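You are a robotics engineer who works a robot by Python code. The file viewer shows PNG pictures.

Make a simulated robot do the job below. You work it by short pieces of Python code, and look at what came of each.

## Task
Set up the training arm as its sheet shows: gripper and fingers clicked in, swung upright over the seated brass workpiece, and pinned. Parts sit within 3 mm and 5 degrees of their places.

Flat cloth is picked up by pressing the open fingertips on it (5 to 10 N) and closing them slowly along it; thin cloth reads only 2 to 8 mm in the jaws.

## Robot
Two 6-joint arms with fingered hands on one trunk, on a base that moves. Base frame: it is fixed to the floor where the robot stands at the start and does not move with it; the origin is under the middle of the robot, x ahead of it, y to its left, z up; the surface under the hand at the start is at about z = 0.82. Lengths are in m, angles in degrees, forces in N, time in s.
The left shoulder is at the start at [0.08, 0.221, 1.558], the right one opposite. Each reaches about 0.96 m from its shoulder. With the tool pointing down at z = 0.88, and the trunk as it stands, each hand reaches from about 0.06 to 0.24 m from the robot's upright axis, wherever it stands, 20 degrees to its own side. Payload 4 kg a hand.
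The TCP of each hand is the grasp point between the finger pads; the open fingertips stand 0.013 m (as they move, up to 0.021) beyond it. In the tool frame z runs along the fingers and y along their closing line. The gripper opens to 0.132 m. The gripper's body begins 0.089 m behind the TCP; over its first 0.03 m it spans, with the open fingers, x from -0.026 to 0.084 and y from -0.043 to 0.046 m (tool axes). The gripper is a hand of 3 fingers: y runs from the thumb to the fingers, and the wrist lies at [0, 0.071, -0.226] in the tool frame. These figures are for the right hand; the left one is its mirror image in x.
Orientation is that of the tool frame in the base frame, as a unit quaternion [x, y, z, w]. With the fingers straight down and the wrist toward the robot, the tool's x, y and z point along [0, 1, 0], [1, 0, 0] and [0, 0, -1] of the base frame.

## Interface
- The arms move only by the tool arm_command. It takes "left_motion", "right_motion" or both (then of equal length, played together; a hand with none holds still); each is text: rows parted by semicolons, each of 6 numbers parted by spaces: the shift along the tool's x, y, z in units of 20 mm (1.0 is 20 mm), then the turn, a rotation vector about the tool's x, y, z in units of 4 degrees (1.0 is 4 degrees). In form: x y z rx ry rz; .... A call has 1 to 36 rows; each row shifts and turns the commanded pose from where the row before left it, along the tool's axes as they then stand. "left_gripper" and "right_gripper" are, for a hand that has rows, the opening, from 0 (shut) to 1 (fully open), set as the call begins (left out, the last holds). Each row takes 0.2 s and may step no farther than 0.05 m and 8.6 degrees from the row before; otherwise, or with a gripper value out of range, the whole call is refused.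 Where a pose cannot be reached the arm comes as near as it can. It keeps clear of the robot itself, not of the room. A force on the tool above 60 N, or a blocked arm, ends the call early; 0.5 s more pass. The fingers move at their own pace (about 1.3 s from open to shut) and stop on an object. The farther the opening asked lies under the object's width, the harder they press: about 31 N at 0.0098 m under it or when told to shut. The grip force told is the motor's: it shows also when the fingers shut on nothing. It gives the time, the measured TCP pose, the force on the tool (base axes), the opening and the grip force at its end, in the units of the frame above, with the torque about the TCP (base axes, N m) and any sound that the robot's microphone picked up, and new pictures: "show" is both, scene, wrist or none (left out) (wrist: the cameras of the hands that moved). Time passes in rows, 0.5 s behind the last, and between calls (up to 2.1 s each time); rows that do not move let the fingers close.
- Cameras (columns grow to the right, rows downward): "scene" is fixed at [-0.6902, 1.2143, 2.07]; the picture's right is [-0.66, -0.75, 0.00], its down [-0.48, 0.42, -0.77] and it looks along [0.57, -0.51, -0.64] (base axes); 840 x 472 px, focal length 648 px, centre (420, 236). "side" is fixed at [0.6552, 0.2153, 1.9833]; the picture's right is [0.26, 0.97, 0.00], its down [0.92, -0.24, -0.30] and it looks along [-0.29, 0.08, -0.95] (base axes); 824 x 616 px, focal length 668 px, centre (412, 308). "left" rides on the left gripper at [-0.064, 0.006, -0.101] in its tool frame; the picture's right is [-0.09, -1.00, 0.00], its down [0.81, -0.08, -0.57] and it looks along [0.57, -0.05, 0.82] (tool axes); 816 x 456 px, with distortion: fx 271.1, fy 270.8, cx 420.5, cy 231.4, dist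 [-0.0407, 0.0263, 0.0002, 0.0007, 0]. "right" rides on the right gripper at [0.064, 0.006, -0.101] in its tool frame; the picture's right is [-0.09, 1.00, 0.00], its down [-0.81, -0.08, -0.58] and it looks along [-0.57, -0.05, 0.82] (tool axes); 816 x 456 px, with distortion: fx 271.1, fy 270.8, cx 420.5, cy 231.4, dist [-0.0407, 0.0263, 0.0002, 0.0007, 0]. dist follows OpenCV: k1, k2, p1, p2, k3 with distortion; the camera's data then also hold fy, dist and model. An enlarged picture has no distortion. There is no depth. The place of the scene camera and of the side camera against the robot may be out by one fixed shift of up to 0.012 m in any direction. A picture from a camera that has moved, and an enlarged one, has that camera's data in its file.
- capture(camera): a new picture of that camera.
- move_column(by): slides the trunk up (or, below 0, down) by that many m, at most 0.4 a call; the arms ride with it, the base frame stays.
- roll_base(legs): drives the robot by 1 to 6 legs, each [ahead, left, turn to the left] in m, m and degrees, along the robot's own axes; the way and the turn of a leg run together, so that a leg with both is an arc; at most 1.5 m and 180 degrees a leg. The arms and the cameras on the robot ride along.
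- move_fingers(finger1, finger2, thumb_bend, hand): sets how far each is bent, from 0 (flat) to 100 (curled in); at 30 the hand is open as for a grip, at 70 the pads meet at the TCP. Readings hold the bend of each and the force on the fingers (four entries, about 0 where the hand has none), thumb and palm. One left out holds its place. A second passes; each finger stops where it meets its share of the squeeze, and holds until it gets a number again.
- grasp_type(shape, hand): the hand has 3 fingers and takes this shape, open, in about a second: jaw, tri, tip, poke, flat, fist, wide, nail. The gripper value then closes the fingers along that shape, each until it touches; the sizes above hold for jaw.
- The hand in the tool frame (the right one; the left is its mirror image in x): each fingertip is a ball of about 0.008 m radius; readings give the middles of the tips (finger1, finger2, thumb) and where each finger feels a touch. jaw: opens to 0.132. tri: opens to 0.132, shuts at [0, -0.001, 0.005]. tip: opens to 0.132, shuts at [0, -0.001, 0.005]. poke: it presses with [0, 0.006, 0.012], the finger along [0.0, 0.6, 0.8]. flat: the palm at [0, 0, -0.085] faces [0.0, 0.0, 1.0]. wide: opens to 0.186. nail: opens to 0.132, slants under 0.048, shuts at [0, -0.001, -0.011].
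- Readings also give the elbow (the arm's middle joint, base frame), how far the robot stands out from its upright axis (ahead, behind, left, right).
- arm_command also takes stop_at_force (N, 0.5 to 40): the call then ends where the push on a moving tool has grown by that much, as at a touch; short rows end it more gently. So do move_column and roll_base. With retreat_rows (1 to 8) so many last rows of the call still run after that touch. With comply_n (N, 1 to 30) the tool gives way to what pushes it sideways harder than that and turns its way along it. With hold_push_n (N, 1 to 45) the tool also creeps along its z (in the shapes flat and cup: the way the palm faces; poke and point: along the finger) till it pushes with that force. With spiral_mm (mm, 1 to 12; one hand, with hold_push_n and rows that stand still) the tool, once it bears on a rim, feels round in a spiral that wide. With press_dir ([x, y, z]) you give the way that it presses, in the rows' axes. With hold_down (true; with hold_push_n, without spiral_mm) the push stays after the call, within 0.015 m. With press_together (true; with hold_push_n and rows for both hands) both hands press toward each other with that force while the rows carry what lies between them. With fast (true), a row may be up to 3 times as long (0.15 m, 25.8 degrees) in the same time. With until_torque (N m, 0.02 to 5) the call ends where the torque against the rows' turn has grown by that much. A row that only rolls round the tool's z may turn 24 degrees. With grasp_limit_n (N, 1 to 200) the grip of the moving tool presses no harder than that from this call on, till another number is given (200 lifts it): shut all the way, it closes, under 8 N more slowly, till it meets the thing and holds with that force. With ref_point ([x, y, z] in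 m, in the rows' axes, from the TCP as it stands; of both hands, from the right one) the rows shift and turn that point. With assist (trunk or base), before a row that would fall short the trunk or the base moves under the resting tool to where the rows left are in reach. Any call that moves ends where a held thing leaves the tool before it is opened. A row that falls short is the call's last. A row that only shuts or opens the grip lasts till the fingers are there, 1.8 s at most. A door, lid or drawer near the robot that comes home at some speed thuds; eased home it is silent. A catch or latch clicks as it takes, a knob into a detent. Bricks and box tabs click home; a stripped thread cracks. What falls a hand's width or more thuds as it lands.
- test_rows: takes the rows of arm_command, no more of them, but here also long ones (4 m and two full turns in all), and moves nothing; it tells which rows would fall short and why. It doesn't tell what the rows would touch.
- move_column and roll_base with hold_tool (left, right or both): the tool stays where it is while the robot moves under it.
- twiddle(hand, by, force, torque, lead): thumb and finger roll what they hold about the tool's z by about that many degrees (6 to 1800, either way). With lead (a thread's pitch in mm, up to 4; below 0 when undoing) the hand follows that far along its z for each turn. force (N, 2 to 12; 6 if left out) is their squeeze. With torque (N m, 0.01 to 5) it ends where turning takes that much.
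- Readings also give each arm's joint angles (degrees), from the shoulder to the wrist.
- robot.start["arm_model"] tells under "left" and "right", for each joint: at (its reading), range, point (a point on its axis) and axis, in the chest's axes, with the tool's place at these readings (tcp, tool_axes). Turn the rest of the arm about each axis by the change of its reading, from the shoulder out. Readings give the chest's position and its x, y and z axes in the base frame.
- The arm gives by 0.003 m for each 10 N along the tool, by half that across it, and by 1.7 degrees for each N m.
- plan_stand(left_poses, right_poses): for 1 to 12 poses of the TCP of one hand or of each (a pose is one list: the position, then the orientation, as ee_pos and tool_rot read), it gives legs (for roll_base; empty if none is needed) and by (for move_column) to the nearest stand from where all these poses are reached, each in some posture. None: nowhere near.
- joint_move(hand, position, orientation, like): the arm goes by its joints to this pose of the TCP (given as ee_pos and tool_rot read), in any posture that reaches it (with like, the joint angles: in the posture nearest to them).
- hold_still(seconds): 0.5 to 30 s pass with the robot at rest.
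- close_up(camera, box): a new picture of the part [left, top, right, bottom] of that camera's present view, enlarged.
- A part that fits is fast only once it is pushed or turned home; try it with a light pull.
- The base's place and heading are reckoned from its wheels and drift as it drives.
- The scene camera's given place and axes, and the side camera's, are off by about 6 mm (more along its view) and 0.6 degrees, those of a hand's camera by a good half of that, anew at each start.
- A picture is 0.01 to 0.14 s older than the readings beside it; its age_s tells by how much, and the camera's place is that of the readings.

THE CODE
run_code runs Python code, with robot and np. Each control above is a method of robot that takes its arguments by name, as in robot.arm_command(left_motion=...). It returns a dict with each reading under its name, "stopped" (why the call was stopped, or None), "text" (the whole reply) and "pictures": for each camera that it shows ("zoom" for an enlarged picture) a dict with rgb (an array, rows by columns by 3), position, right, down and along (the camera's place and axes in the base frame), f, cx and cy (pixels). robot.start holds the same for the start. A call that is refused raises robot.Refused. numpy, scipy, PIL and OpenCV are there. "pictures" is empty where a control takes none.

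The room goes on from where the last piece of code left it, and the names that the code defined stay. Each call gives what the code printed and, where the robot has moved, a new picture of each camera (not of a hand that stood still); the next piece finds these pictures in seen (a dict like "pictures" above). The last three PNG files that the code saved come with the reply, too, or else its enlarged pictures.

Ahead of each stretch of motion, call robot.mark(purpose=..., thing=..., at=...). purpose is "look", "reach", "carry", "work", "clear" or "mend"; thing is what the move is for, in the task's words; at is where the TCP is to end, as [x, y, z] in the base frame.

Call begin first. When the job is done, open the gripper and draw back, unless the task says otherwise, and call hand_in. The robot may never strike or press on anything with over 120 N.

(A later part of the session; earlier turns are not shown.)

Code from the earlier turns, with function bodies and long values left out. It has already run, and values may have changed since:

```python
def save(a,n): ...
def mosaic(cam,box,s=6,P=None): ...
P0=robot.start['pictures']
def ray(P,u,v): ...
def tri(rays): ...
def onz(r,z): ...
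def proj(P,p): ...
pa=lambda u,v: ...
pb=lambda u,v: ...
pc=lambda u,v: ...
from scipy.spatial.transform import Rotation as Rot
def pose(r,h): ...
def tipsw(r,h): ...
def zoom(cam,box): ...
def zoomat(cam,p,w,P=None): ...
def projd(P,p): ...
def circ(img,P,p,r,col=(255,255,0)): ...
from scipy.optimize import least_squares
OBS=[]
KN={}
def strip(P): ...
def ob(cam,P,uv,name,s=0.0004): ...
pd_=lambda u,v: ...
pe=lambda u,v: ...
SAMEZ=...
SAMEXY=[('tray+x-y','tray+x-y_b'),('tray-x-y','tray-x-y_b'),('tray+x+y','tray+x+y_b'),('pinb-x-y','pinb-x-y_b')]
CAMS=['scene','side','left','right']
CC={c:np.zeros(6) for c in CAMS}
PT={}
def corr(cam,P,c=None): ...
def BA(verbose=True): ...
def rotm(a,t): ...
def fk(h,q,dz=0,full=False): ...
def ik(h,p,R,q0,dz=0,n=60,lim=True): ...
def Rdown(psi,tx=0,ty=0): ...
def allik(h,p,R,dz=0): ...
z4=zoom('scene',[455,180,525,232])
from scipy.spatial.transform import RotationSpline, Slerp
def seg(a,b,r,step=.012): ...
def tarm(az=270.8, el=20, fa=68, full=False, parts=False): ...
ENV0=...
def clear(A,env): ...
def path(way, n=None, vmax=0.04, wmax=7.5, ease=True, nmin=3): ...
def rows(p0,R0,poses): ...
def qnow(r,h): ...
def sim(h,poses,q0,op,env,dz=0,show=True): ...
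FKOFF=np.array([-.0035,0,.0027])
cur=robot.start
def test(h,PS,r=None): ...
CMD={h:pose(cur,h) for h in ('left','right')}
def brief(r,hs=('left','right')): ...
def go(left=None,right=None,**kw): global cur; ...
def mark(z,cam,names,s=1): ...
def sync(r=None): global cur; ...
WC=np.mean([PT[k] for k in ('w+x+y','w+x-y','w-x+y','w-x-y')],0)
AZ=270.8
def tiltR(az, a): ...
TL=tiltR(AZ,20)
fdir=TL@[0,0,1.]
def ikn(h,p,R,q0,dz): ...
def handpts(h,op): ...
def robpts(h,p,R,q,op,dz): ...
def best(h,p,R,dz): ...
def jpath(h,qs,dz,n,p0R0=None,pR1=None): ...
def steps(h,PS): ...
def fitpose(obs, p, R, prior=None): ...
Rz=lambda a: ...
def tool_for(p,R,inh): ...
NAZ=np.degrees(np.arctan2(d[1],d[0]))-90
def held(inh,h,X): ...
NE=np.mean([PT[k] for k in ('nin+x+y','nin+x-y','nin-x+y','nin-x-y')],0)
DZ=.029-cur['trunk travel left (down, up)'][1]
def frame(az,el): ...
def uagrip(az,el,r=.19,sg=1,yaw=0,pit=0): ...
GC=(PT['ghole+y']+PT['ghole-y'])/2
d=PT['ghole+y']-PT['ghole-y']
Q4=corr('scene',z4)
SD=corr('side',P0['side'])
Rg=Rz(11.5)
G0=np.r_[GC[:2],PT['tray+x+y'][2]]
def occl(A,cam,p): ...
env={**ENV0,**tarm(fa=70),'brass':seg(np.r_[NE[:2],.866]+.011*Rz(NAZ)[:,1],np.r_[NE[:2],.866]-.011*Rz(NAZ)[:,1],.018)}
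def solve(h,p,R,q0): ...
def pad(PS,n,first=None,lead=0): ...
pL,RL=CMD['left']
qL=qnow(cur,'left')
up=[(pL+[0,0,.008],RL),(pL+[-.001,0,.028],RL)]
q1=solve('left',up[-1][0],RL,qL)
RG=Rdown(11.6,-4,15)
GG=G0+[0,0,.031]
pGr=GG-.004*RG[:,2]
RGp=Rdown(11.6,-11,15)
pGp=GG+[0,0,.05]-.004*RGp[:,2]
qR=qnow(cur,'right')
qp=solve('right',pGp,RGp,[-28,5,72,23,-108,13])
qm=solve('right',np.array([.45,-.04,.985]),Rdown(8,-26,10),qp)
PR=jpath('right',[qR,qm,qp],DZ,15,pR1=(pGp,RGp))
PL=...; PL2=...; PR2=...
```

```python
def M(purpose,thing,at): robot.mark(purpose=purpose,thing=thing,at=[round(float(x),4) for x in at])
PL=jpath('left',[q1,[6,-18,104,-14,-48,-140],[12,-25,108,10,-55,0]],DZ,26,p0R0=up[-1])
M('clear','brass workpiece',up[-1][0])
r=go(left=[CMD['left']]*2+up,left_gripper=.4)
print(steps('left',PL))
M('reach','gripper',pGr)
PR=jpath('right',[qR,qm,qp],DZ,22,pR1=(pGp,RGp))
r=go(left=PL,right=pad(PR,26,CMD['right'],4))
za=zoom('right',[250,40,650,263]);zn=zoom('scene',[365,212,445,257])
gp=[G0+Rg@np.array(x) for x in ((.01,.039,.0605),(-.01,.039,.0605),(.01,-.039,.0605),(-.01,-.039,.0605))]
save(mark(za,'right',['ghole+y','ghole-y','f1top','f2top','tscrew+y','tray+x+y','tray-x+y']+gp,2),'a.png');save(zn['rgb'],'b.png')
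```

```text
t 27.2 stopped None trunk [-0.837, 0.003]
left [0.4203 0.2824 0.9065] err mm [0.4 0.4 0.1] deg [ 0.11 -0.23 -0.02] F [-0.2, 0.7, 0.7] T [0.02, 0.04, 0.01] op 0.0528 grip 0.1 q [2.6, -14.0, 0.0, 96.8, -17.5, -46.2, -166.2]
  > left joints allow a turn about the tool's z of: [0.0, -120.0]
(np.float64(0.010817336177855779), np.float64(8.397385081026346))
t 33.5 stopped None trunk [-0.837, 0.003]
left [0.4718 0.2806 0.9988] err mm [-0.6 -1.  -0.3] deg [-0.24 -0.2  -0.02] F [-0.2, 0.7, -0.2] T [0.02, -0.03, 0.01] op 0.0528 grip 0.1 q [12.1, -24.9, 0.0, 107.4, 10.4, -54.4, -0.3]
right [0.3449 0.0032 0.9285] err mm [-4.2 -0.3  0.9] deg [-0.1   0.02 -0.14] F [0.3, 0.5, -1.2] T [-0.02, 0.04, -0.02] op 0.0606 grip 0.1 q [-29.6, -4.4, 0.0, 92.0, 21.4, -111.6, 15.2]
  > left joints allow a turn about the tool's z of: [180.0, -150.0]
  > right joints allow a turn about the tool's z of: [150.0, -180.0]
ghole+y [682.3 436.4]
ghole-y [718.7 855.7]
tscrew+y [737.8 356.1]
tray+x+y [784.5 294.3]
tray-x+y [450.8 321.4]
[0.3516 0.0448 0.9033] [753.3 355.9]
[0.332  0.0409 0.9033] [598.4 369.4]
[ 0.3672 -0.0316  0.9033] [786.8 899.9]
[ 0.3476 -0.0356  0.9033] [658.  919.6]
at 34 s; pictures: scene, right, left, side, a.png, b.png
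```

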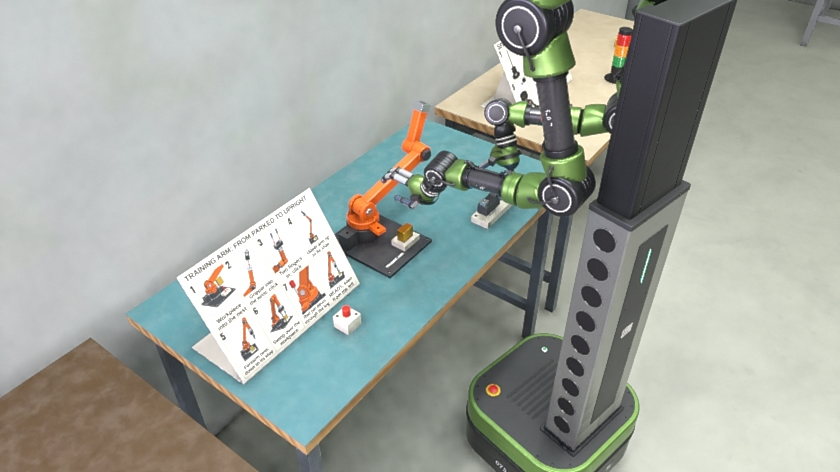

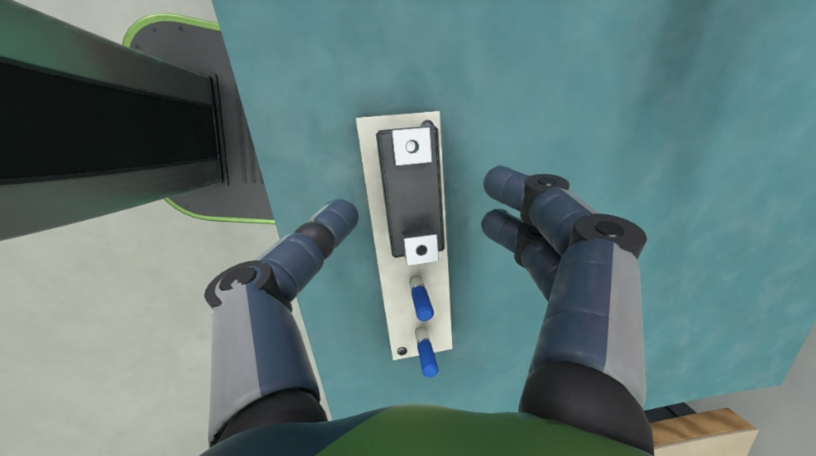

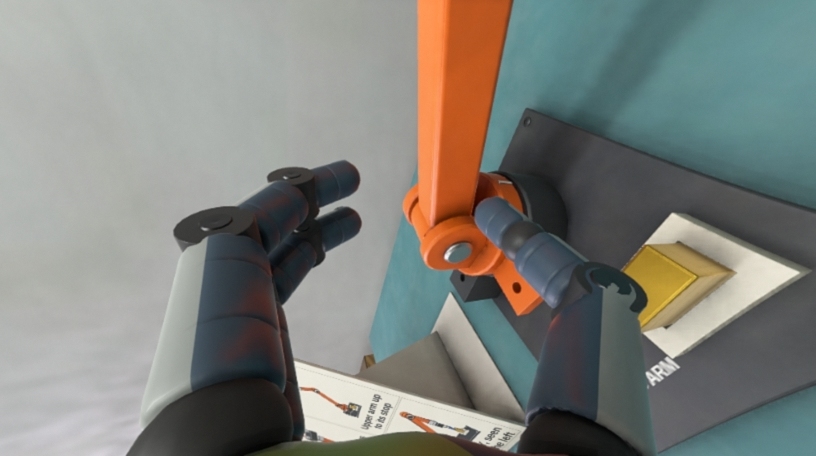

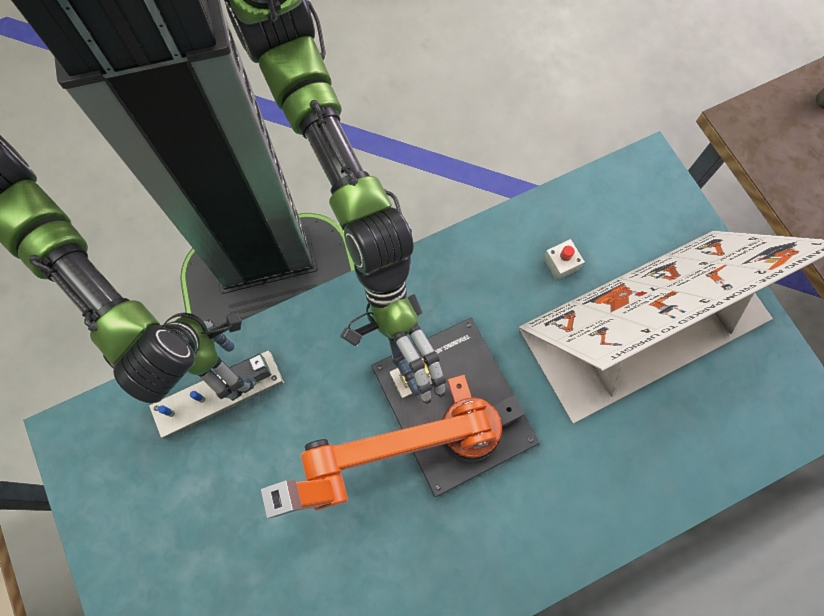

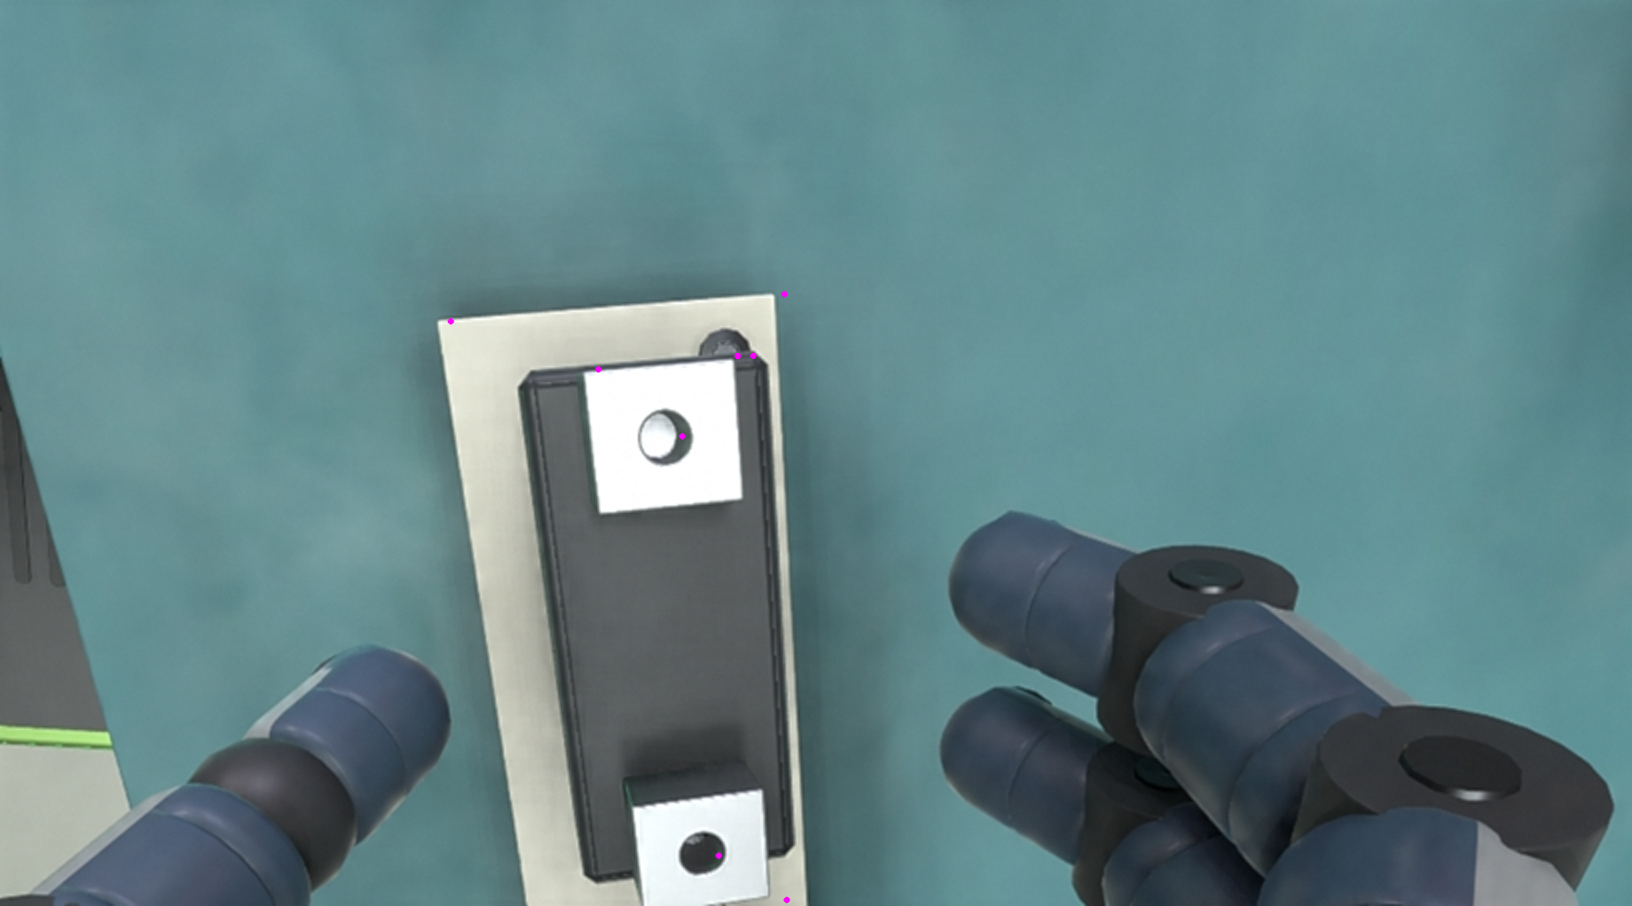

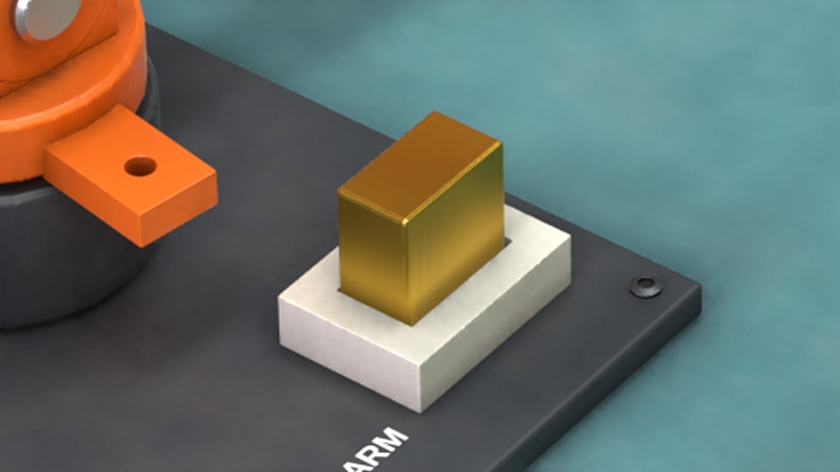

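```python
zb=zoom('right',[290,230,560,381]);save(mark(zb,'right',['ghole-y','f1top','f2top','tscrew-y','tray+x-y','tray-x-y'],2),'a.png')
zl2=zoom('left',[430,90,816,306]);save(mark(zl2,'left',list(PT),2),'b.png')
```

```text
ghole-y [821.  124.4]
f1top [842.  504.5]
f2top [872.1 851.1]
tscrew-y [695.3 728.4]
tray+x-y [992.2 713.3]
tray-x-y [641.5 781.2]
lock+x+y [122.3 793. ]
lock-x+y [183.2 890.5]
lockhole [176.3 787.3]
lug-x+y [407.7 946.8]
lug-x-y [499.8 863.2]
lughole [402.7 830.6]
nest+x+y [753.5 860.5]
nest+x-y [1052.6  513.1]
nest-x-y [1541.   767.3]
nin+x+y [860.3 865.1]
nin+x-y [1083.   641.8]
nin-x-y [1315.8  776.1]
screw+x+y [188.9 689.8]
screw+x-y [442.7 138.6]
tip0left2 [ 40.2 865.1]
c0 [ 95.3 -25.6]
c1 [ 60.  -19.2]
at 34 s; pictures: a.png, b.png
```

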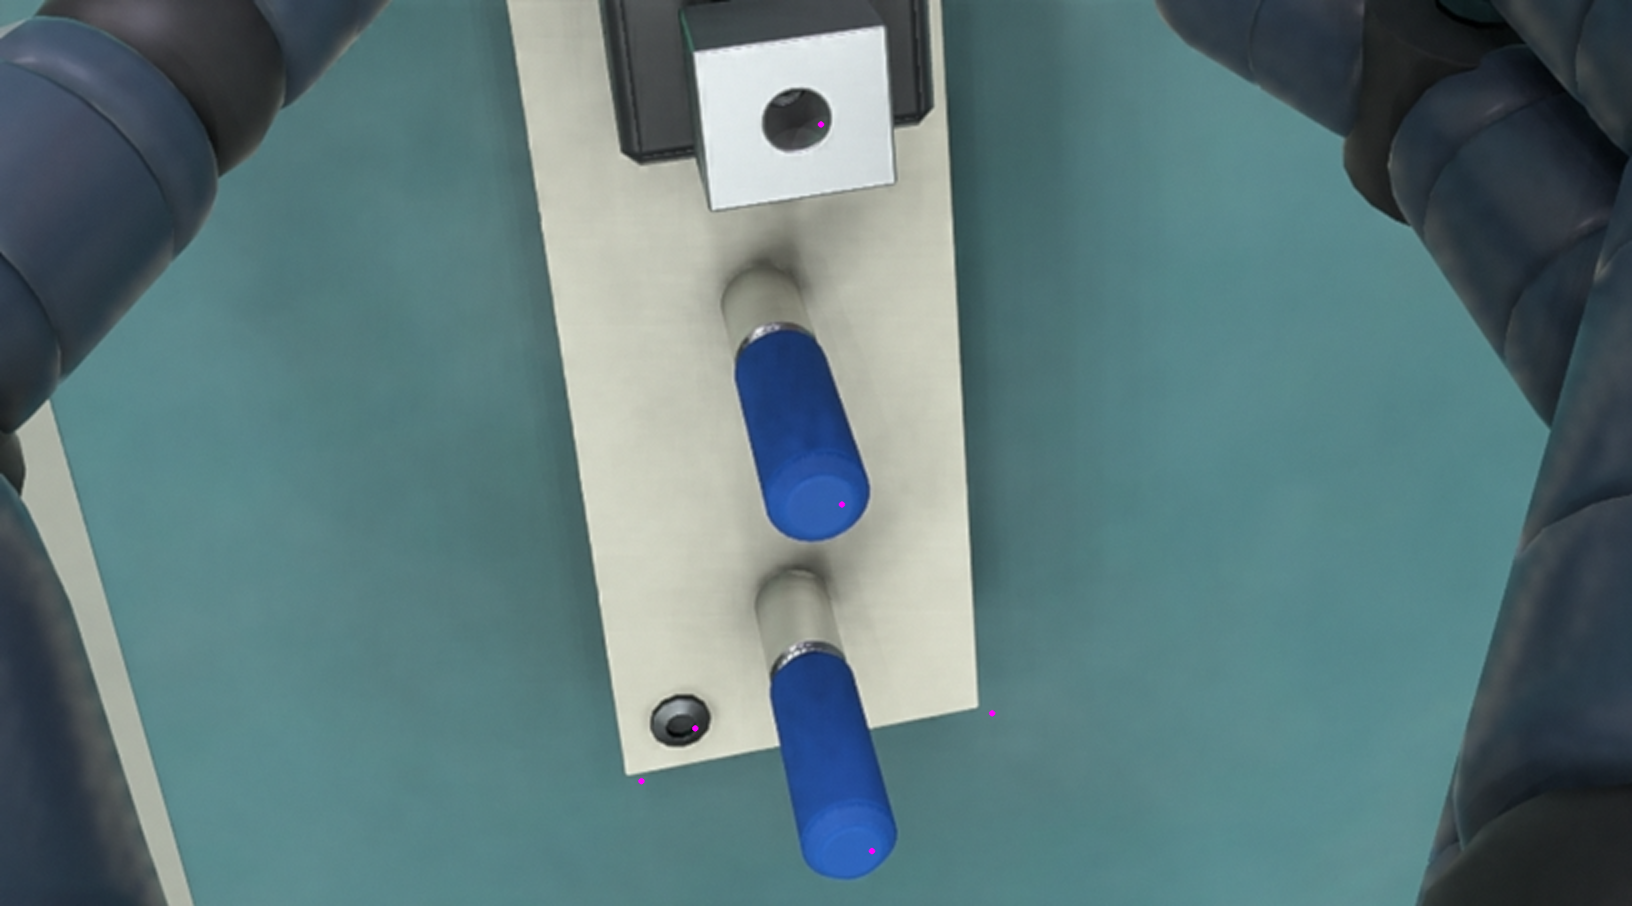

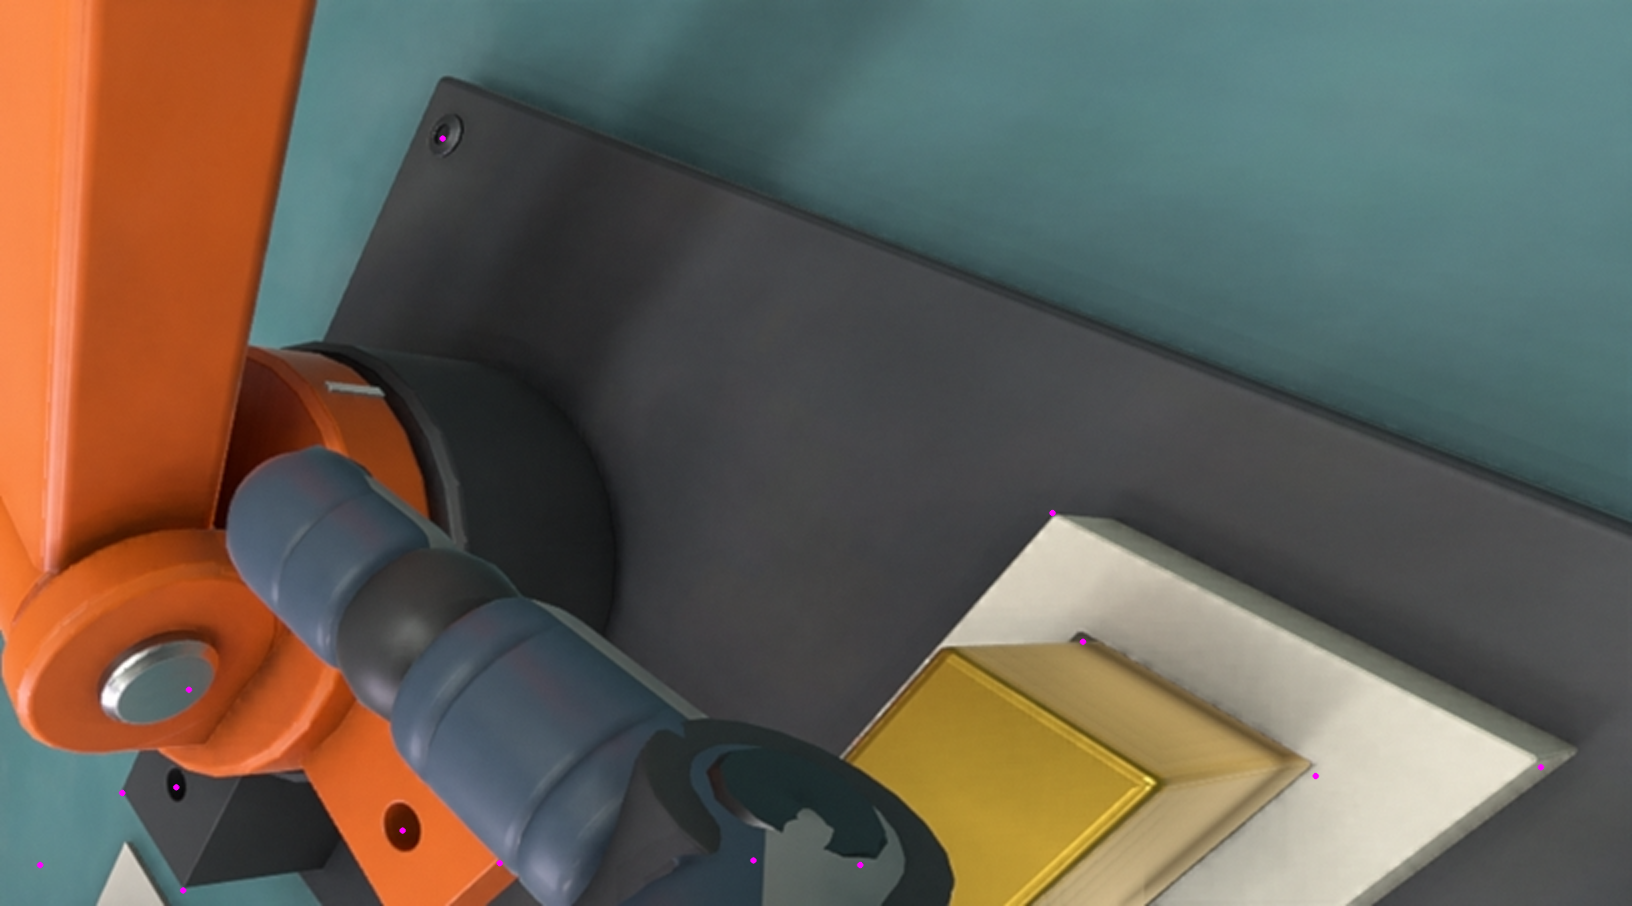

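```python
for k,uv in (('ghole+y',(665,436)),('tray+x+y',(774,294)),('tray-x+y',(438,320))): ob('right',za,np.array(uv)/2,k,.0003)
for k,uv in (('ghole-y',(797,120)),('f1top',(819,503)),('f2top',(849,851)),('tscrew-y',(680,723)),('tray+x-y',(978,707)),('tray-x-y',(627,775))): ob('right',zb,np.array(uv)/2,k,.0003)
for k,uv in (('screw+x-y',(443,135)),('nest+x-y',(1055,515)),('nest-x-y',(1536,760)),('nin+x-y',(1082,632)),('nin-x-y',(1312,765)),('lughole',(402,826)),('lockhole',(176,784)),('lock-x+y',(184,886))): ob('left',zl2,np.array(uv)/2,k,.0003)
from scipy.sparse import lil_matrix
VO={}
def vkey(cam,P): return (cam,)+tuple(np.round(P['position'],4)) if cam in('left','right') else None
def corr(cam,P,c=None):
    c=CC[cam]+VO.get(vkey(cam,P),0)
    A=np.array([P['right'],P['down'],P['along']]).T
    U,_,V=np.linalg.svd(A);A=U@V
    A2=A@Rot.from_rotvec(c[:3]).as_matrix()
    Q=dict(P);Q['position']=P['position']+A@c[3:];Q['right'],Q['down'],Q['along']=A2.T
    return Q
DIST=[('ghole+y','ghole-y',.060)]
def BA(verbose=True):
    names=sorted({o[4] for o in OBS});ix={n:i for i,n in enumerate(names)}
    vks=sorted({vkey(o[0],o[1]) for o in OBS}-{None});nv=len(vks)
    X=[]
    for n in names:
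        if n in PT: X.append(PT[n])
        elif n in KN: X.append(KN[n][0])
        else:
            rs=[ray(corr(o[0],o[1]),o[2],o[3]) for o in OBS if o[4]==n]
            X.append(tri(rs)[0] if len(rs)>1 else onz(rs[0],.85))
    x0=np.concatenate([np.concatenate([CC[c] for c in CAMS]),np.zeros(3),np.ravel([VO.get(k,np.zeros(6)) for k in vks]),np.ravel(X)]);o3=27+6*nv
    ci=np.array([CAMS.index(o[0]) for o in OBS]);pi=np.array([ix[o[4]] for o in OBS]);sg=np.array([o[5] for o in OBS])
    vi=np.array([nv if (vkey(o[0],o[1]) is None or o[4].startswith('tip')) else vks.index(vkey(o[0],o[1])) for o in OBS])
    As=[]
    for o in OBS:
        U,_,V=np.linalg.svd(np.array([o[1]['right'],o[1]['down'],o[1]['along']]).T);As.append(U@V)
    As=np.array(As);Os=np.array([o[1]['position'] for o in OBS]);dd=np.array([[(o[2]-o[1]['cx'])/o[1]['f'],(o[3]-o[1]['cy'])/o[1]['f'],1] for o in OBS]);dd/=np.linalg.norm(dd,axis=1)[:,None]
    Af={c:np.array([P0[c]['right'],P0[c]['down'],P0[c]['along']]).T for c in ('scene','side')}
    def f(x,raw=False):
        C=x[:24].reshape(4,6);sh=x[24:27];Vv=np.vstack([x[27:o3].reshape(-1,6),np.zeros(6)]);Xp=x[o3:].reshape(-1,3)
        Co=C[ci]+Vv[vi]
        q=np.einsum('nji,nj->ni',As,Xp[pi]-Os)-Co[:,3:]
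        d=Rot.from_rotvec(Co[:,:3]).apply(dd)
        e=q-d*np.sum(q*d,1)[:,None]
        if raw: return e
        r=[(e/sg[:,None]).ravel(),(Vv[:-1]/np.r_[[np.radians(.12)]*3,[.0007]*3]).ravel()]
        for j,c in enumerate(CAMS):
            if j<2: r+=[C[j,:3]/np.radians(.45),(C[j,3:]-Af[c].T@sh)/np.array([.004,.004,.008])]
            else: r+=[C[j,:3]/np.radians(.35),C[j,3:]/np.array([.003,.003,.005])]
        r.append(sh/.006)
        for n,(p,s) in KN.items():
            if n in ix: r.append((Xp[ix[n]]-p)/s)
        for g in SAMEZ:
            zz=Xp[[ix[n] for n in g if n in ix],2]
            if len(zz)>1: r.append((zz-zz.mean())/.0002)
        for a,b in SAMEXY:
            if a in ix and b in ix: r.append((Xp[ix[a],:2]-Xp[ix[b],:2])/.0002)
        return np.concatenate(r)
    s=least_squares(f,x0,loss='soft_l1',f_scale=2,x_scale=.001,max_nfev=30)
    x=s.x
    for j,c in enumerate(CAMS): CC[c]=x[6*j:6*j+6]
    for j,k in enumerate(vks): VO[k]=x[27+6*j:33+6*j]
    for n in names: PT[n]=x[o3+3*ix[n]:o3+3+3*ix[n]]
    if verbose:
        for c in CAMS: print(c,np.degrees(CC[c][:3]).round(2),(CC[c][3:]*1000).round(1))
        for k in vks: print('  view',k[0],np.array(k[1:]),np.degrees(VO[k][:3]).round(2),(VO[k][3:]*1000).round(1))
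        e=np.linalg.norm(f(x,True),axis=1);print('rms',np.sqrt((e**2).mean()))
        for i in np.argsort(-e)[:5]: print('  ',OBS[i][0],OBS[i][4],round(e[i]*1000,2))
BA()
for k in ('ghole+y','ghole-y','f1top','f2top','tray+x+y','lockhole','lughole','pintop','s+x+y','s-x-y'): print(k,PT[k])
```

```text
scene [-0.1  -0.07  0.23] [  3.8   5.2 -12.6]
side [ 0.05  0.01 -0.18] [-0.  -6.5  4.7]
left [0.04 0.18 0.04] [ 0.3  2.5 -1.2]
right [-0.24 -0.16 -0.47] [ 1.2  1.4 -8.8]
  view left [0.3968 0.2063 1.0532] [-0.01  0.03  0.02] [-0.   0.4 -0.5]
  view left [0.4069 0.3274 1.0125] [ 0.03 -0.02  0.01] [-0.4 -0.5  0. ]
  view left [0.5753 0.3353 1.0439] [ 0.04 -0.01 -0.03] [-0.  -0.3  0.1]
  view left [0.6786 0.2644 1.0556] [-0.03 -0.04 -0.03] [-0.4  0.4  0. ]
  view left [0.679  0.2642 0.993 ] [-0.01 -0.03  0.01] [-0.4  0.2  0.2]
  view right [0.322  0.0354 1.0406] [-0.02  0.05 -0.01] [ 0.9 -0.  -0.1]
  view right [ 0.606  -0.1565  1.0428] [-0.   -0.02 -0.01] [-0.1  0.1 -0. ]
rms 0.0003292833405979515
   side nin-x-y 1.09
   scene tray-x-y_b 1.02
   side tip0right2 0.99
   left tip0left0 0.87
   scene tip0left1 0.87
ghole+y [0.3428 0.0339 0.9029]
ghole-y [ 0.3548 -0.0248  0.903 ]
f1top [ 0.3657 -0.0787  0.892 ]
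f2top [ 0.3765 -0.1329  0.892 ]
tray+x+y [0.3681 0.059  0.8425]
lockhole [0.5201 0.4173 0.8804]
lughole [0.4642 0.3465 0.8945]
pintop [0.2781 0.6025 0.885 ]
s+x+y [0.5939 0.0723 1.1496]
s-x-y [0.5732 0.0616 1.1467]
at 34 s; pictures: none, as the robot has not moved
```

```python
def voff(cam,z):
    v=VO.get(vkey(cam,z),np.zeros(6));return np.array([z['right'],z['down'],z['along']]).T@v[3:]
GC=(PT['ghole+y']+PT['ghole-y'])/2;G0=np.r_[GC[:2],PT['tray+x+y'][2]];GG=G0+[0,0,.031];pGr=GG-.004*RG[:,2]
sync();PS=path([CMD['right'],(pGr-voff('right',za)*.7,RG)],vmax=.02);print(test('right',PS))
r=go(right=PS)
r=go(right=[CMD['right']],right_gripper=0)
print(r['right_fingertips'],r['right_finger forces'])
za=zoom('right',[250,100,610,301]);
gm=[(.01,.039,.0605),(-.01,.039,.0605),(.01,-.039,.0605),(-.01,-.039,.0605)]
save(mark(za,'right',['ghole+y','ghole-y','tscrew+y','tray+x+y','tray-x+y'],2),'a.png')
```

```text
every row is in reach
t 35.0 stopped None trunk [-0.837, 0.003]
right [0.3507 0.0034 0.8768] err mm [ 2.5  0.  -0.3] deg [ 0.12 -0.02  0.25] F [0.5, 0.1, -0.4] T [-0.02, -0.02, -0.02] op 0.0606 grip 0.0 q [-27.8, 2.7, 0.0, 74.6, 22.0, -109.0, 11.2]
  > right joints allow a turn about the tool's z of: [150.0, -180.0]
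t 36.9 stopped None trunk [-0.837, 0.003]
right [0.3516 0.0033 0.8762] err mm [ 3.4 -0.1 -0.9] deg [ 0.12 -0.02  0.25] F [-0.3, -0.1, 0.1] T [-0.04, 0.03, 0.02] op 0.0328 grip 30.4 q [-27.9, 2.7, 0.0, 74.5, 21.9, -109.0, 11.2]
  > right joints allow a turn about the tool's z of: [150.0, -180.0]
[[0.0125, 0.0233, 0.0053], [-0.0125, 0.0221, 0.0045], [-0.0002, -0.0236, 0.0033]] [14.2, 14.4, 0.1, 0.0, 28.8, 0.1]
ghole+y [708.9 226.1]
ghole-y [769.1 888.3]
tscrew+y [872.6  99.3]
tray+x+y [947.9   7. ]
tray-x+y [449.4  45.5]
at 37 s; pictures: scene, right, side, a.png
```

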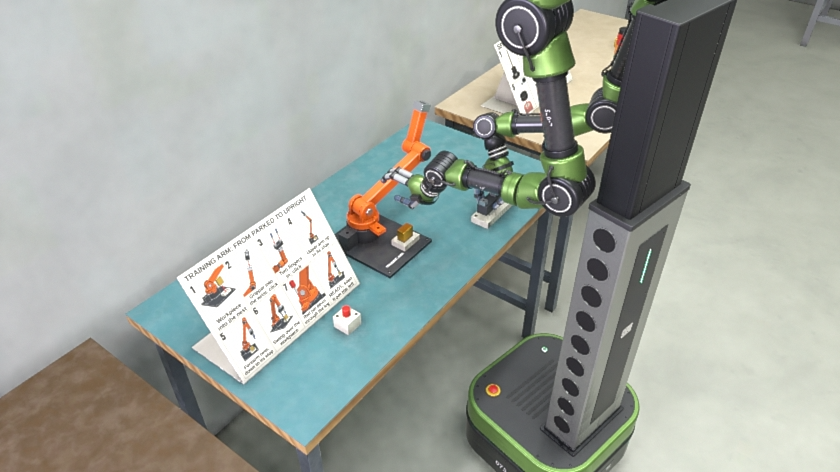

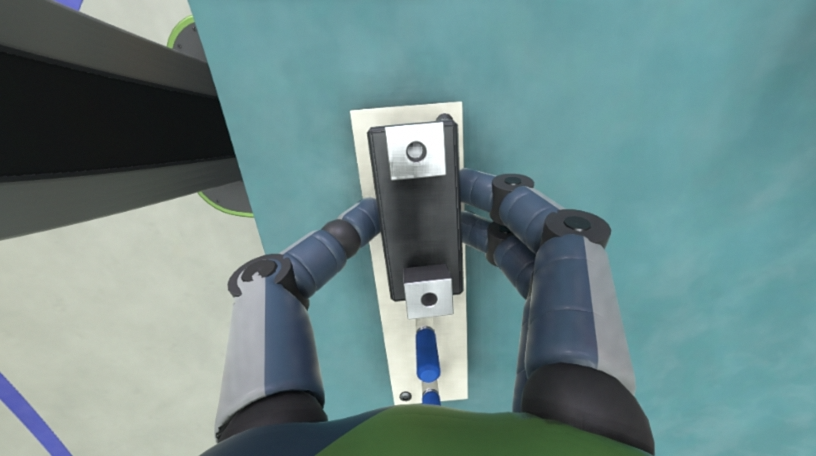

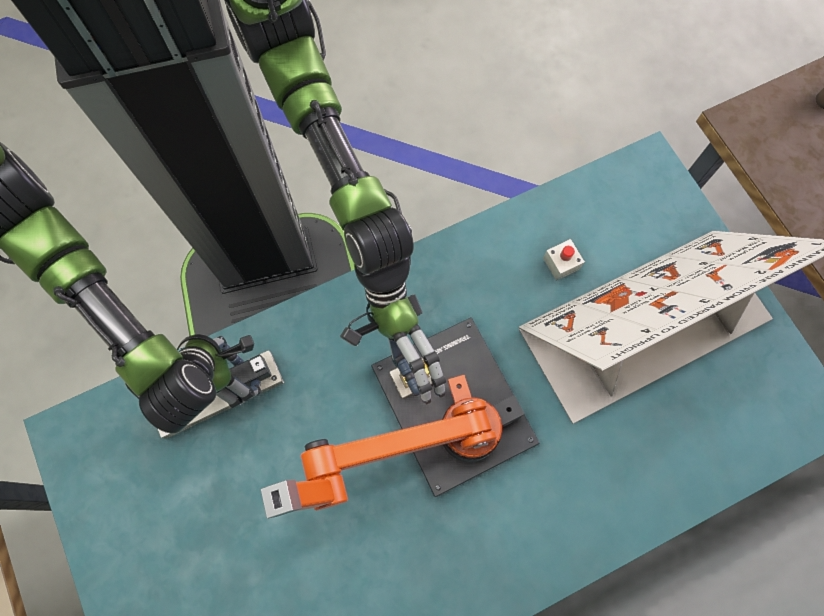

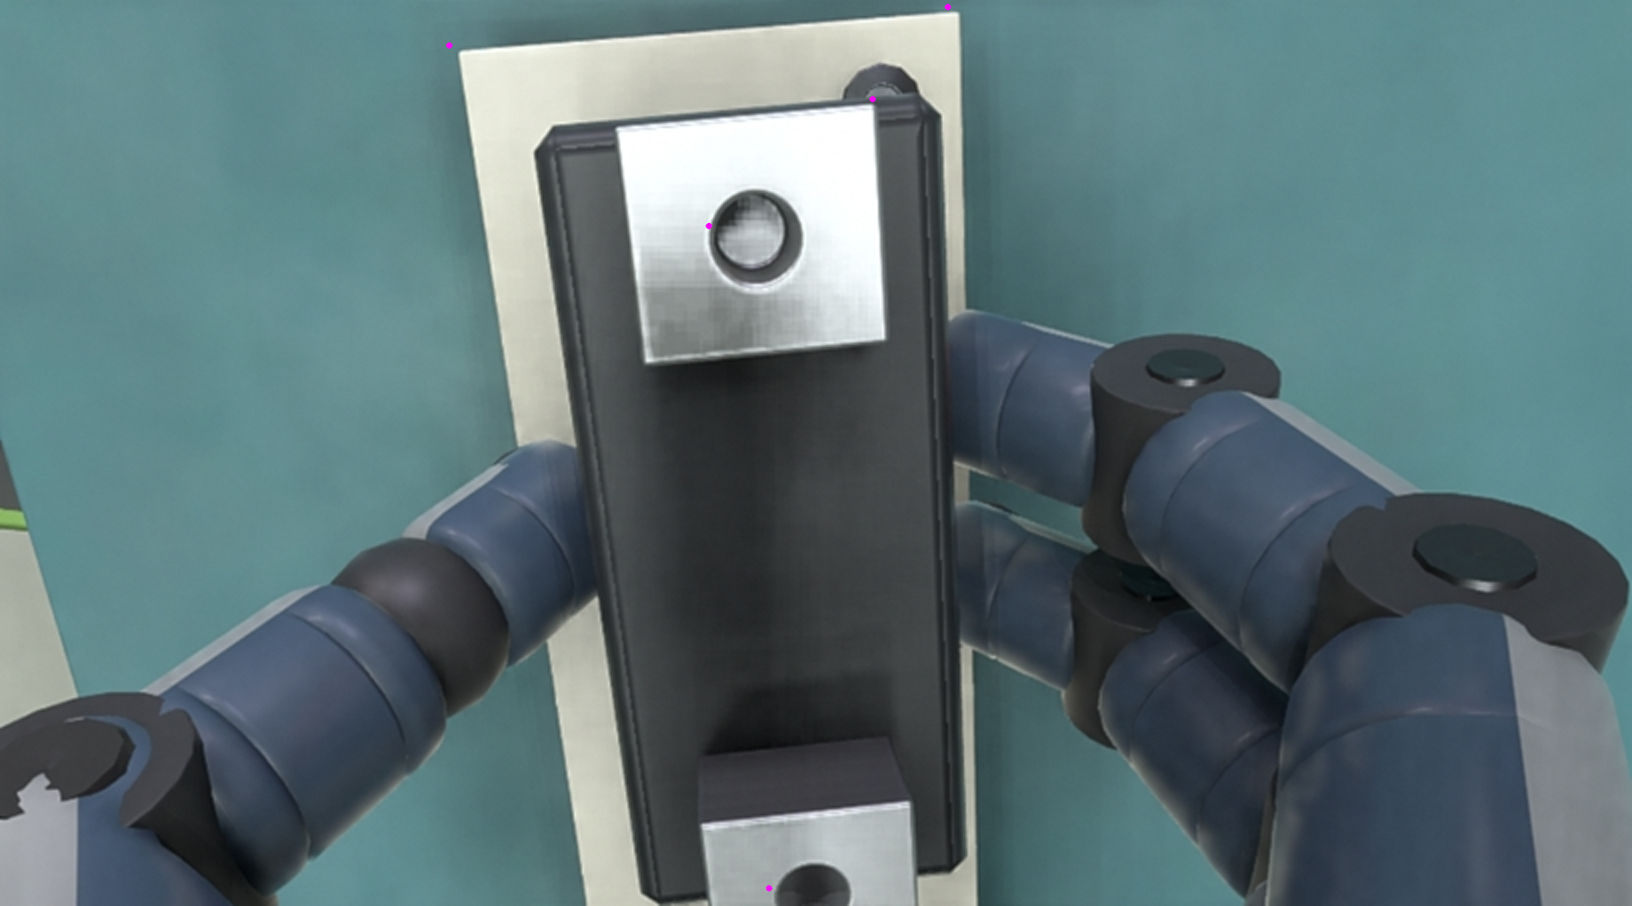

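```python
ob('right',za,np.array((959,13))/2,'tray+x+y',.0003);ob('right',za,np.array((459,52))/2,'tray-x+y',.0003);BA(False);print(voff('right',za))
Q=corr('right',za);bx,by,bz=.0100,.009,.0605
og=[(Q,np.array(uv)/2,X,.0002) for uv,X in (((616,128),(-bx,.03+by,bz)),((873,105),(bx,.03+by,bz)),((886,339),(bx,.03-by,bz)),((645,363),(-bx,.03-by,bz)),((702,826),(-bx,-.03+by,bz)),((909,802),(bx,-.03+by,bz)),((756,238),(0,.03,bz)),((812,893),(0,-.03,bz)))]
pg,Rgg=fitpose(og,G0,Rg,prior=(.001,3));print(pg-G0,Rot.from_matrix(Rgg).as_euler('xyz',degrees=True))
pt,Rt=pose(cur,'right');pt=pt+voff('right',za);ing=(Rt.T@(pg-pt),Rt.T@Rgg);print(ing[0])
WC=np.mean([PT[k] for k in ('w+x+y','w+x-y','w-x+y','w-x-y','s+x+y','s+x-y','s-x+y','s-x-y')],0);print(WC)
RS=TL@Rz(AZ)
pI,RI=tool_for(WC+fdir*.032,RS,ing)
CMD['right']=(pt*.6+CMD['right'][0]*.4,Rt);pt=CMD['right'][0]
qR=qnow(cur,'right');lift=[(pt+[0,0,z],Rt) for z in (.004,.012,.022)]
q1=solve('right',*lift[-1],qR);qI=solve('right',pI,RI,[-15,18,105,52,-85,116]);print(q1,qI)
qa=solve('right',pI+fdir*.035+[-.02,-.015,0],RI,qI)
qm=solve('right',np.array([.41,-.04,1.05]),Rdown(-50,-5,15),(q1+qa)/2);print(qm,qa)
PS=lift+jpath('right',[q1,qm,qa,qI],DZ,22,p0R0=lift[-1],pR1=(pI,RI));print(steps('right',PS))
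envL={**env,'left':robpts('left',*CMD['left'],qnow(cur,'left'),.05,DZ)};envL.pop('trayg')
Q=sim('right',PS,qR,.033,envL,DZ)
def gripsph(p,R,ing):
    S=np.vstack([seg([0,-.025,.03],[0,.025,.03],.023),seg([0,0,-.012],[0,0,.01],.012)]);return np.c_[(S[:,:3]@ing[1].T+ing[0])@R.T+p,S[:,3]]
print([round(min(clear(gripsph(p,R,ing),envL).values())*1000) for p,R in PS]);print(test('right',PS))
```

```text
[-0.0007  0.0003 -0.0001]
res mm [0.18 0.2  0.27 0.28 0.44 0.45 0.01 0.19]
[ 0.0004 -0.0017 -0.001 ] [-1.0044  2.7317 11.9424]
[-0.0093 -0.0043  0.0331]
[0.5836 0.067  1.1482]
[ -28.0745    1.0526   80.561    22.7724 -112.9448   13.2853] [-18.2801  19.4553 105.356   43.8339 -87.7548 117.1005]
[ -18.1433   -6.5715  114.2469   39.1672 -105.6332   73.7416] [-15.7322  18.6289 113.0891  45.4696 -94.0755 120.5281]
(np.float64(0.04333189653706342), np.float64(6.582262501110101))
0 [0.35  0.004 0.881] [ -28    2   76   22 -110   12] err 0.0 table 43
1 [0.35  0.004 0.889] [ -28    1   78   22 -111   13] err 0.0 table 51
2 [0.35  0.004 0.899] [ -28    1   81   23 -113   13] err 0.0 table 61
3 [0.352 0.001 0.903] [ -28    0   82   23 -113   15] err 0.0 f1 60
4 [ 0.358 -0.003  0.915] [ -27   -1   86   25 -113   20] err 0.0 f1 58
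5 [ 0.367 -0.007  0.932] [ -25   -3   91   27 -112   25] err 0.0 f1 61
6 [ 0.376 -0.011  0.951] [ -24   -4   95   29 -112   31] err 0.0 f1 71
7 [ 0.385 -0.015  0.97 ] [ -23   -5  100   30 -111   37] err 0.0 f1 85
8 [ 0.394 -0.019  0.989] [ -22   -6  103   32 -110   42] err 0.0 f1 100
9 [ 0.401 -0.023  1.007] [ -21   -6  107   33 -110   48] err 0.0 f1 114
10 [ 0.407 -0.027  1.023] [ -20   -6  110   35 -109   54] err 0.0 f1 128
11 [ 0.411 -0.031  1.036] [ -20   -6  112   36 -108   59] err 0.0 fa 135
12 [ 0.412 -0.035  1.045] [ -19   -7  113   37 -107   65] err 0.0 fa 131
13 [ 0.411 -0.038  1.05 ] [ -18   -7  114   39 -106   71] err 0.0 fa 128
14 [ 0.41  -0.041  1.051] [ -18   -6  114   40 -105   77] err 0.0 fa 125
15 [ 0.42  -0.039  1.062] [ -18   -5  114   41 -104   83] err 0.0 fa 114
16 [ 0.439 -0.034  1.082] [ -17   -2  114   42 -103   91] err 0.0 fa 103
17 [ 0.463 -0.026  1.109] [ -17    2  114   43 -102   98] err 0.0 fa 98
18 [ 0.489 -0.016  1.141] [ -16    7  114   44 -101  106] err 0.0 fa 85
19 [ 0.514 -0.006  1.175] [ -16   11  114   44 -100  112] err 0.0 fa 61
20 [0.536 0.004 1.207] [-16  15 114  45 -98 117] err 0.0 fa 55
21 [0.553 0.012 1.232] [-16  18 113  45 -96 120] err 0.0 fa 64
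22 [0.567 0.02  1.244] [-16  19 113  45 -93 120] err 0.0 fa 70
23 [0.579 0.036 1.223] [-17  19 108  44 -90 118] err 0.0 fa 47
24 [0.584 0.044 1.211] [-18  19 105  44 -88 117] err 0.0 fa 34
[29, 29, 29, 28, 27, 32, 44, 57, 68, 80, 93, 103, 110, 112, 112, 118, 112, 92, 61, 41, 39, 32, 30, 2, -13]
every row is in reach
at 37 s; pictures: scene, side
```

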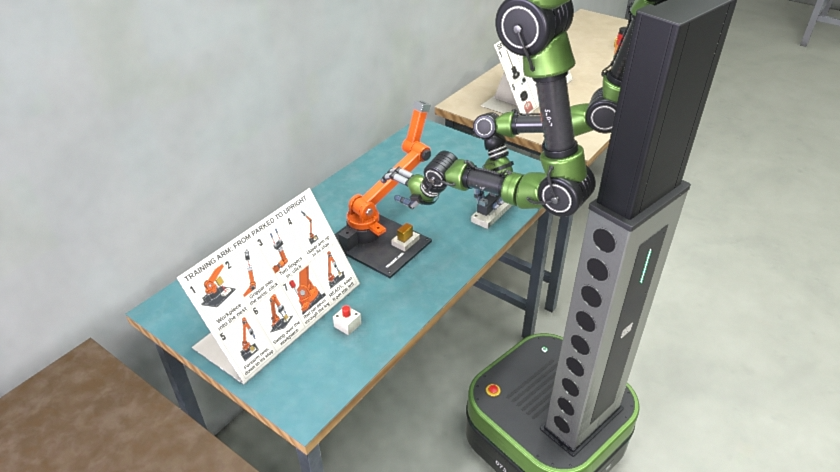

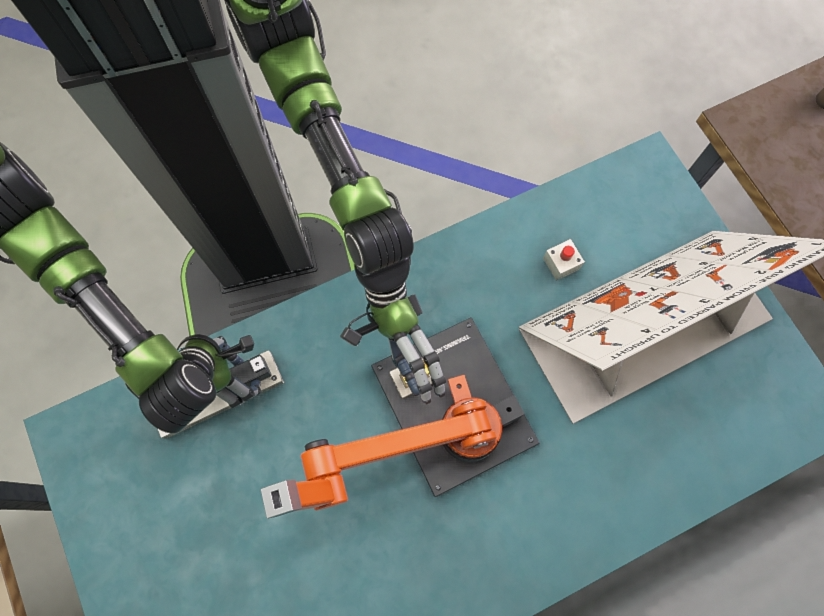

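```python
def retime(start,dense,vmax=.035,wmax=7.5,n=None,v0=.35,v1=.3):
    a=[start]+list(dense);pp=np.array([x[0] for x in a]);rr=Rot.from_matrix([x[1] for x in a])
    c=np.r_[0,np.cumsum(np.maximum(1e-6,np.hypot(np.linalg.norm(np.diff(pp,axis=0),axis=1)/vmax,np.degrees((rr[:-1].inv()*rr[1:]).magnitude())/wmax)))]
    if n is None: n=max(4,int(np.ceil(c[-1]+2.0)))
    v=np.ones(n);v[0]=v0;v[1]=(1+v0)/2+.05;v[-1]=v1;v[-2]=(1+v1)/2+.05
    t=np.minimum(np.cumsum(v)/v.sum()*c[-1],c[-1]);S=Slerp(c,rr)
    return [(np.array([np.interp(x,c,pp[:,j]) for j in range(3)]),S(x).as_matrix()) for x in t]
def jp(h,qs,start=None,end=None,**k):
    start=start or CMD[h];return retime(start,jpath(h,qs,DZ,150,p0R0=start,pR1=end),**k)
pI,RI=tool_for(WC+fdir*.036,RS,ing);qI=solve('right',pI,RI,qI)
qa=solve('right',pI+fdir*.028+[-.022,-.014,0],RI,qI)
PS=lift+jp('right',[q1,qa,qI],lift[-1],(pI,RI),v0=.5,vmax=.04,wmax=8);print(steps('right',PS),len(PS))
Q=sim('right',PS,qR,.033,envL,DZ);print([round(min(clear(gripsph(p,R,ing),envL).values())*1000) for p,R in PS]);t=test('right',PS);print(t)
```

```text
(np.float64(0.030246650916848528), np.float64(6.52870051436337)) 24
0 [0.35  0.004 0.881] [ -28    2   76   22 -110   12] err 0.0 table 43
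1 [0.35  0.004 0.889] [ -28    1   78   22 -111   13] err 0.0 table 51
2 [0.35  0.004 0.899] [ -28    1   81   23 -113   13] err 0.0 table 61
3 [0.359 0.003 0.906] [ -28    1   82   24 -113   16] err 0.0 f1 63
4 [0.372 0.003 0.917] [ -27    2   84   25 -113   21] err 0.0 f1 68
5 [0.389 0.001 0.933] [ -26    2   86   26 -113   28] err 0.0 f1 74
6 [ 0.403 -0.001  0.949] [ -25    2   89   28 -113   34] err 0.0 f1 83
7 [ 0.417 -0.004  0.966] [ -24    3   91   29 -113   41] err 0.0 f1 96
8 [ 0.429 -0.007  0.983] [ -23    3   93   31 -112   47] err 0.0 elb 95
9 [ 0.44  -0.011  1.001] [ -22    4   96   33 -112   54] err 0.0 fa 95
10 [ 0.45  -0.014  1.019] [ -22    4   98   34 -112   61] err 0.0 fa 80
11 [ 0.458 -0.017  1.037] [ -21    5  100   36 -111   68] err 0.0 fa 68
12 [ 0.465 -0.02   1.056] [ -20    6  103   37 -111   75] err 0.0 fa 61
13 [ 0.472 -0.022  1.075] [ -19    7  105   39 -110   82] err 0.0 fa 62
14 [ 0.478 -0.022  1.095] [ -18    7  107   40 -109   89] err 0.0 fa 68
15 [ 0.484 -0.022  1.115] [ -18    9  109   41 -108   96] err 0.0 fa 80
16 [ 0.491 -0.019  1.135] [ -17   10  110   43 -107  103] err 0.0 fa 87
17 [ 0.5   -0.014  1.156] [ -17   11  112   44 -105  109] err 0.0 fa 76
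18 [ 0.512 -0.007  1.178] [ -16   13  113   44 -103  114] err 0.0 fa 64
19 [0.527 0.002 1.2  ] [ -16   15  113   45 -100  118] err 0.0 fa 57
20 [0.545 0.012 1.222] [-16  17 113  45 -96 120] err 0.0 fa 59
21 [0.566 0.022 1.241] [-16  19 113  45 -93 120] err 0.0 fa 68
22 [0.579 0.037 1.223] [-18  19 108  44 -90 118] err 0.0 fa 46
23 [0.584 0.043 1.214] [-18  20 106  44 -88 117] err 0.0 fa 37
[29, 29, 29, 30, 33, 43, 56, 72, 86, 80, 75, 74, 78, 85, 82, 73, 63, 52, 43, 39, 32, 27, 1, -9]
every row is in reach
at 37 s; pictures: scene, side
```

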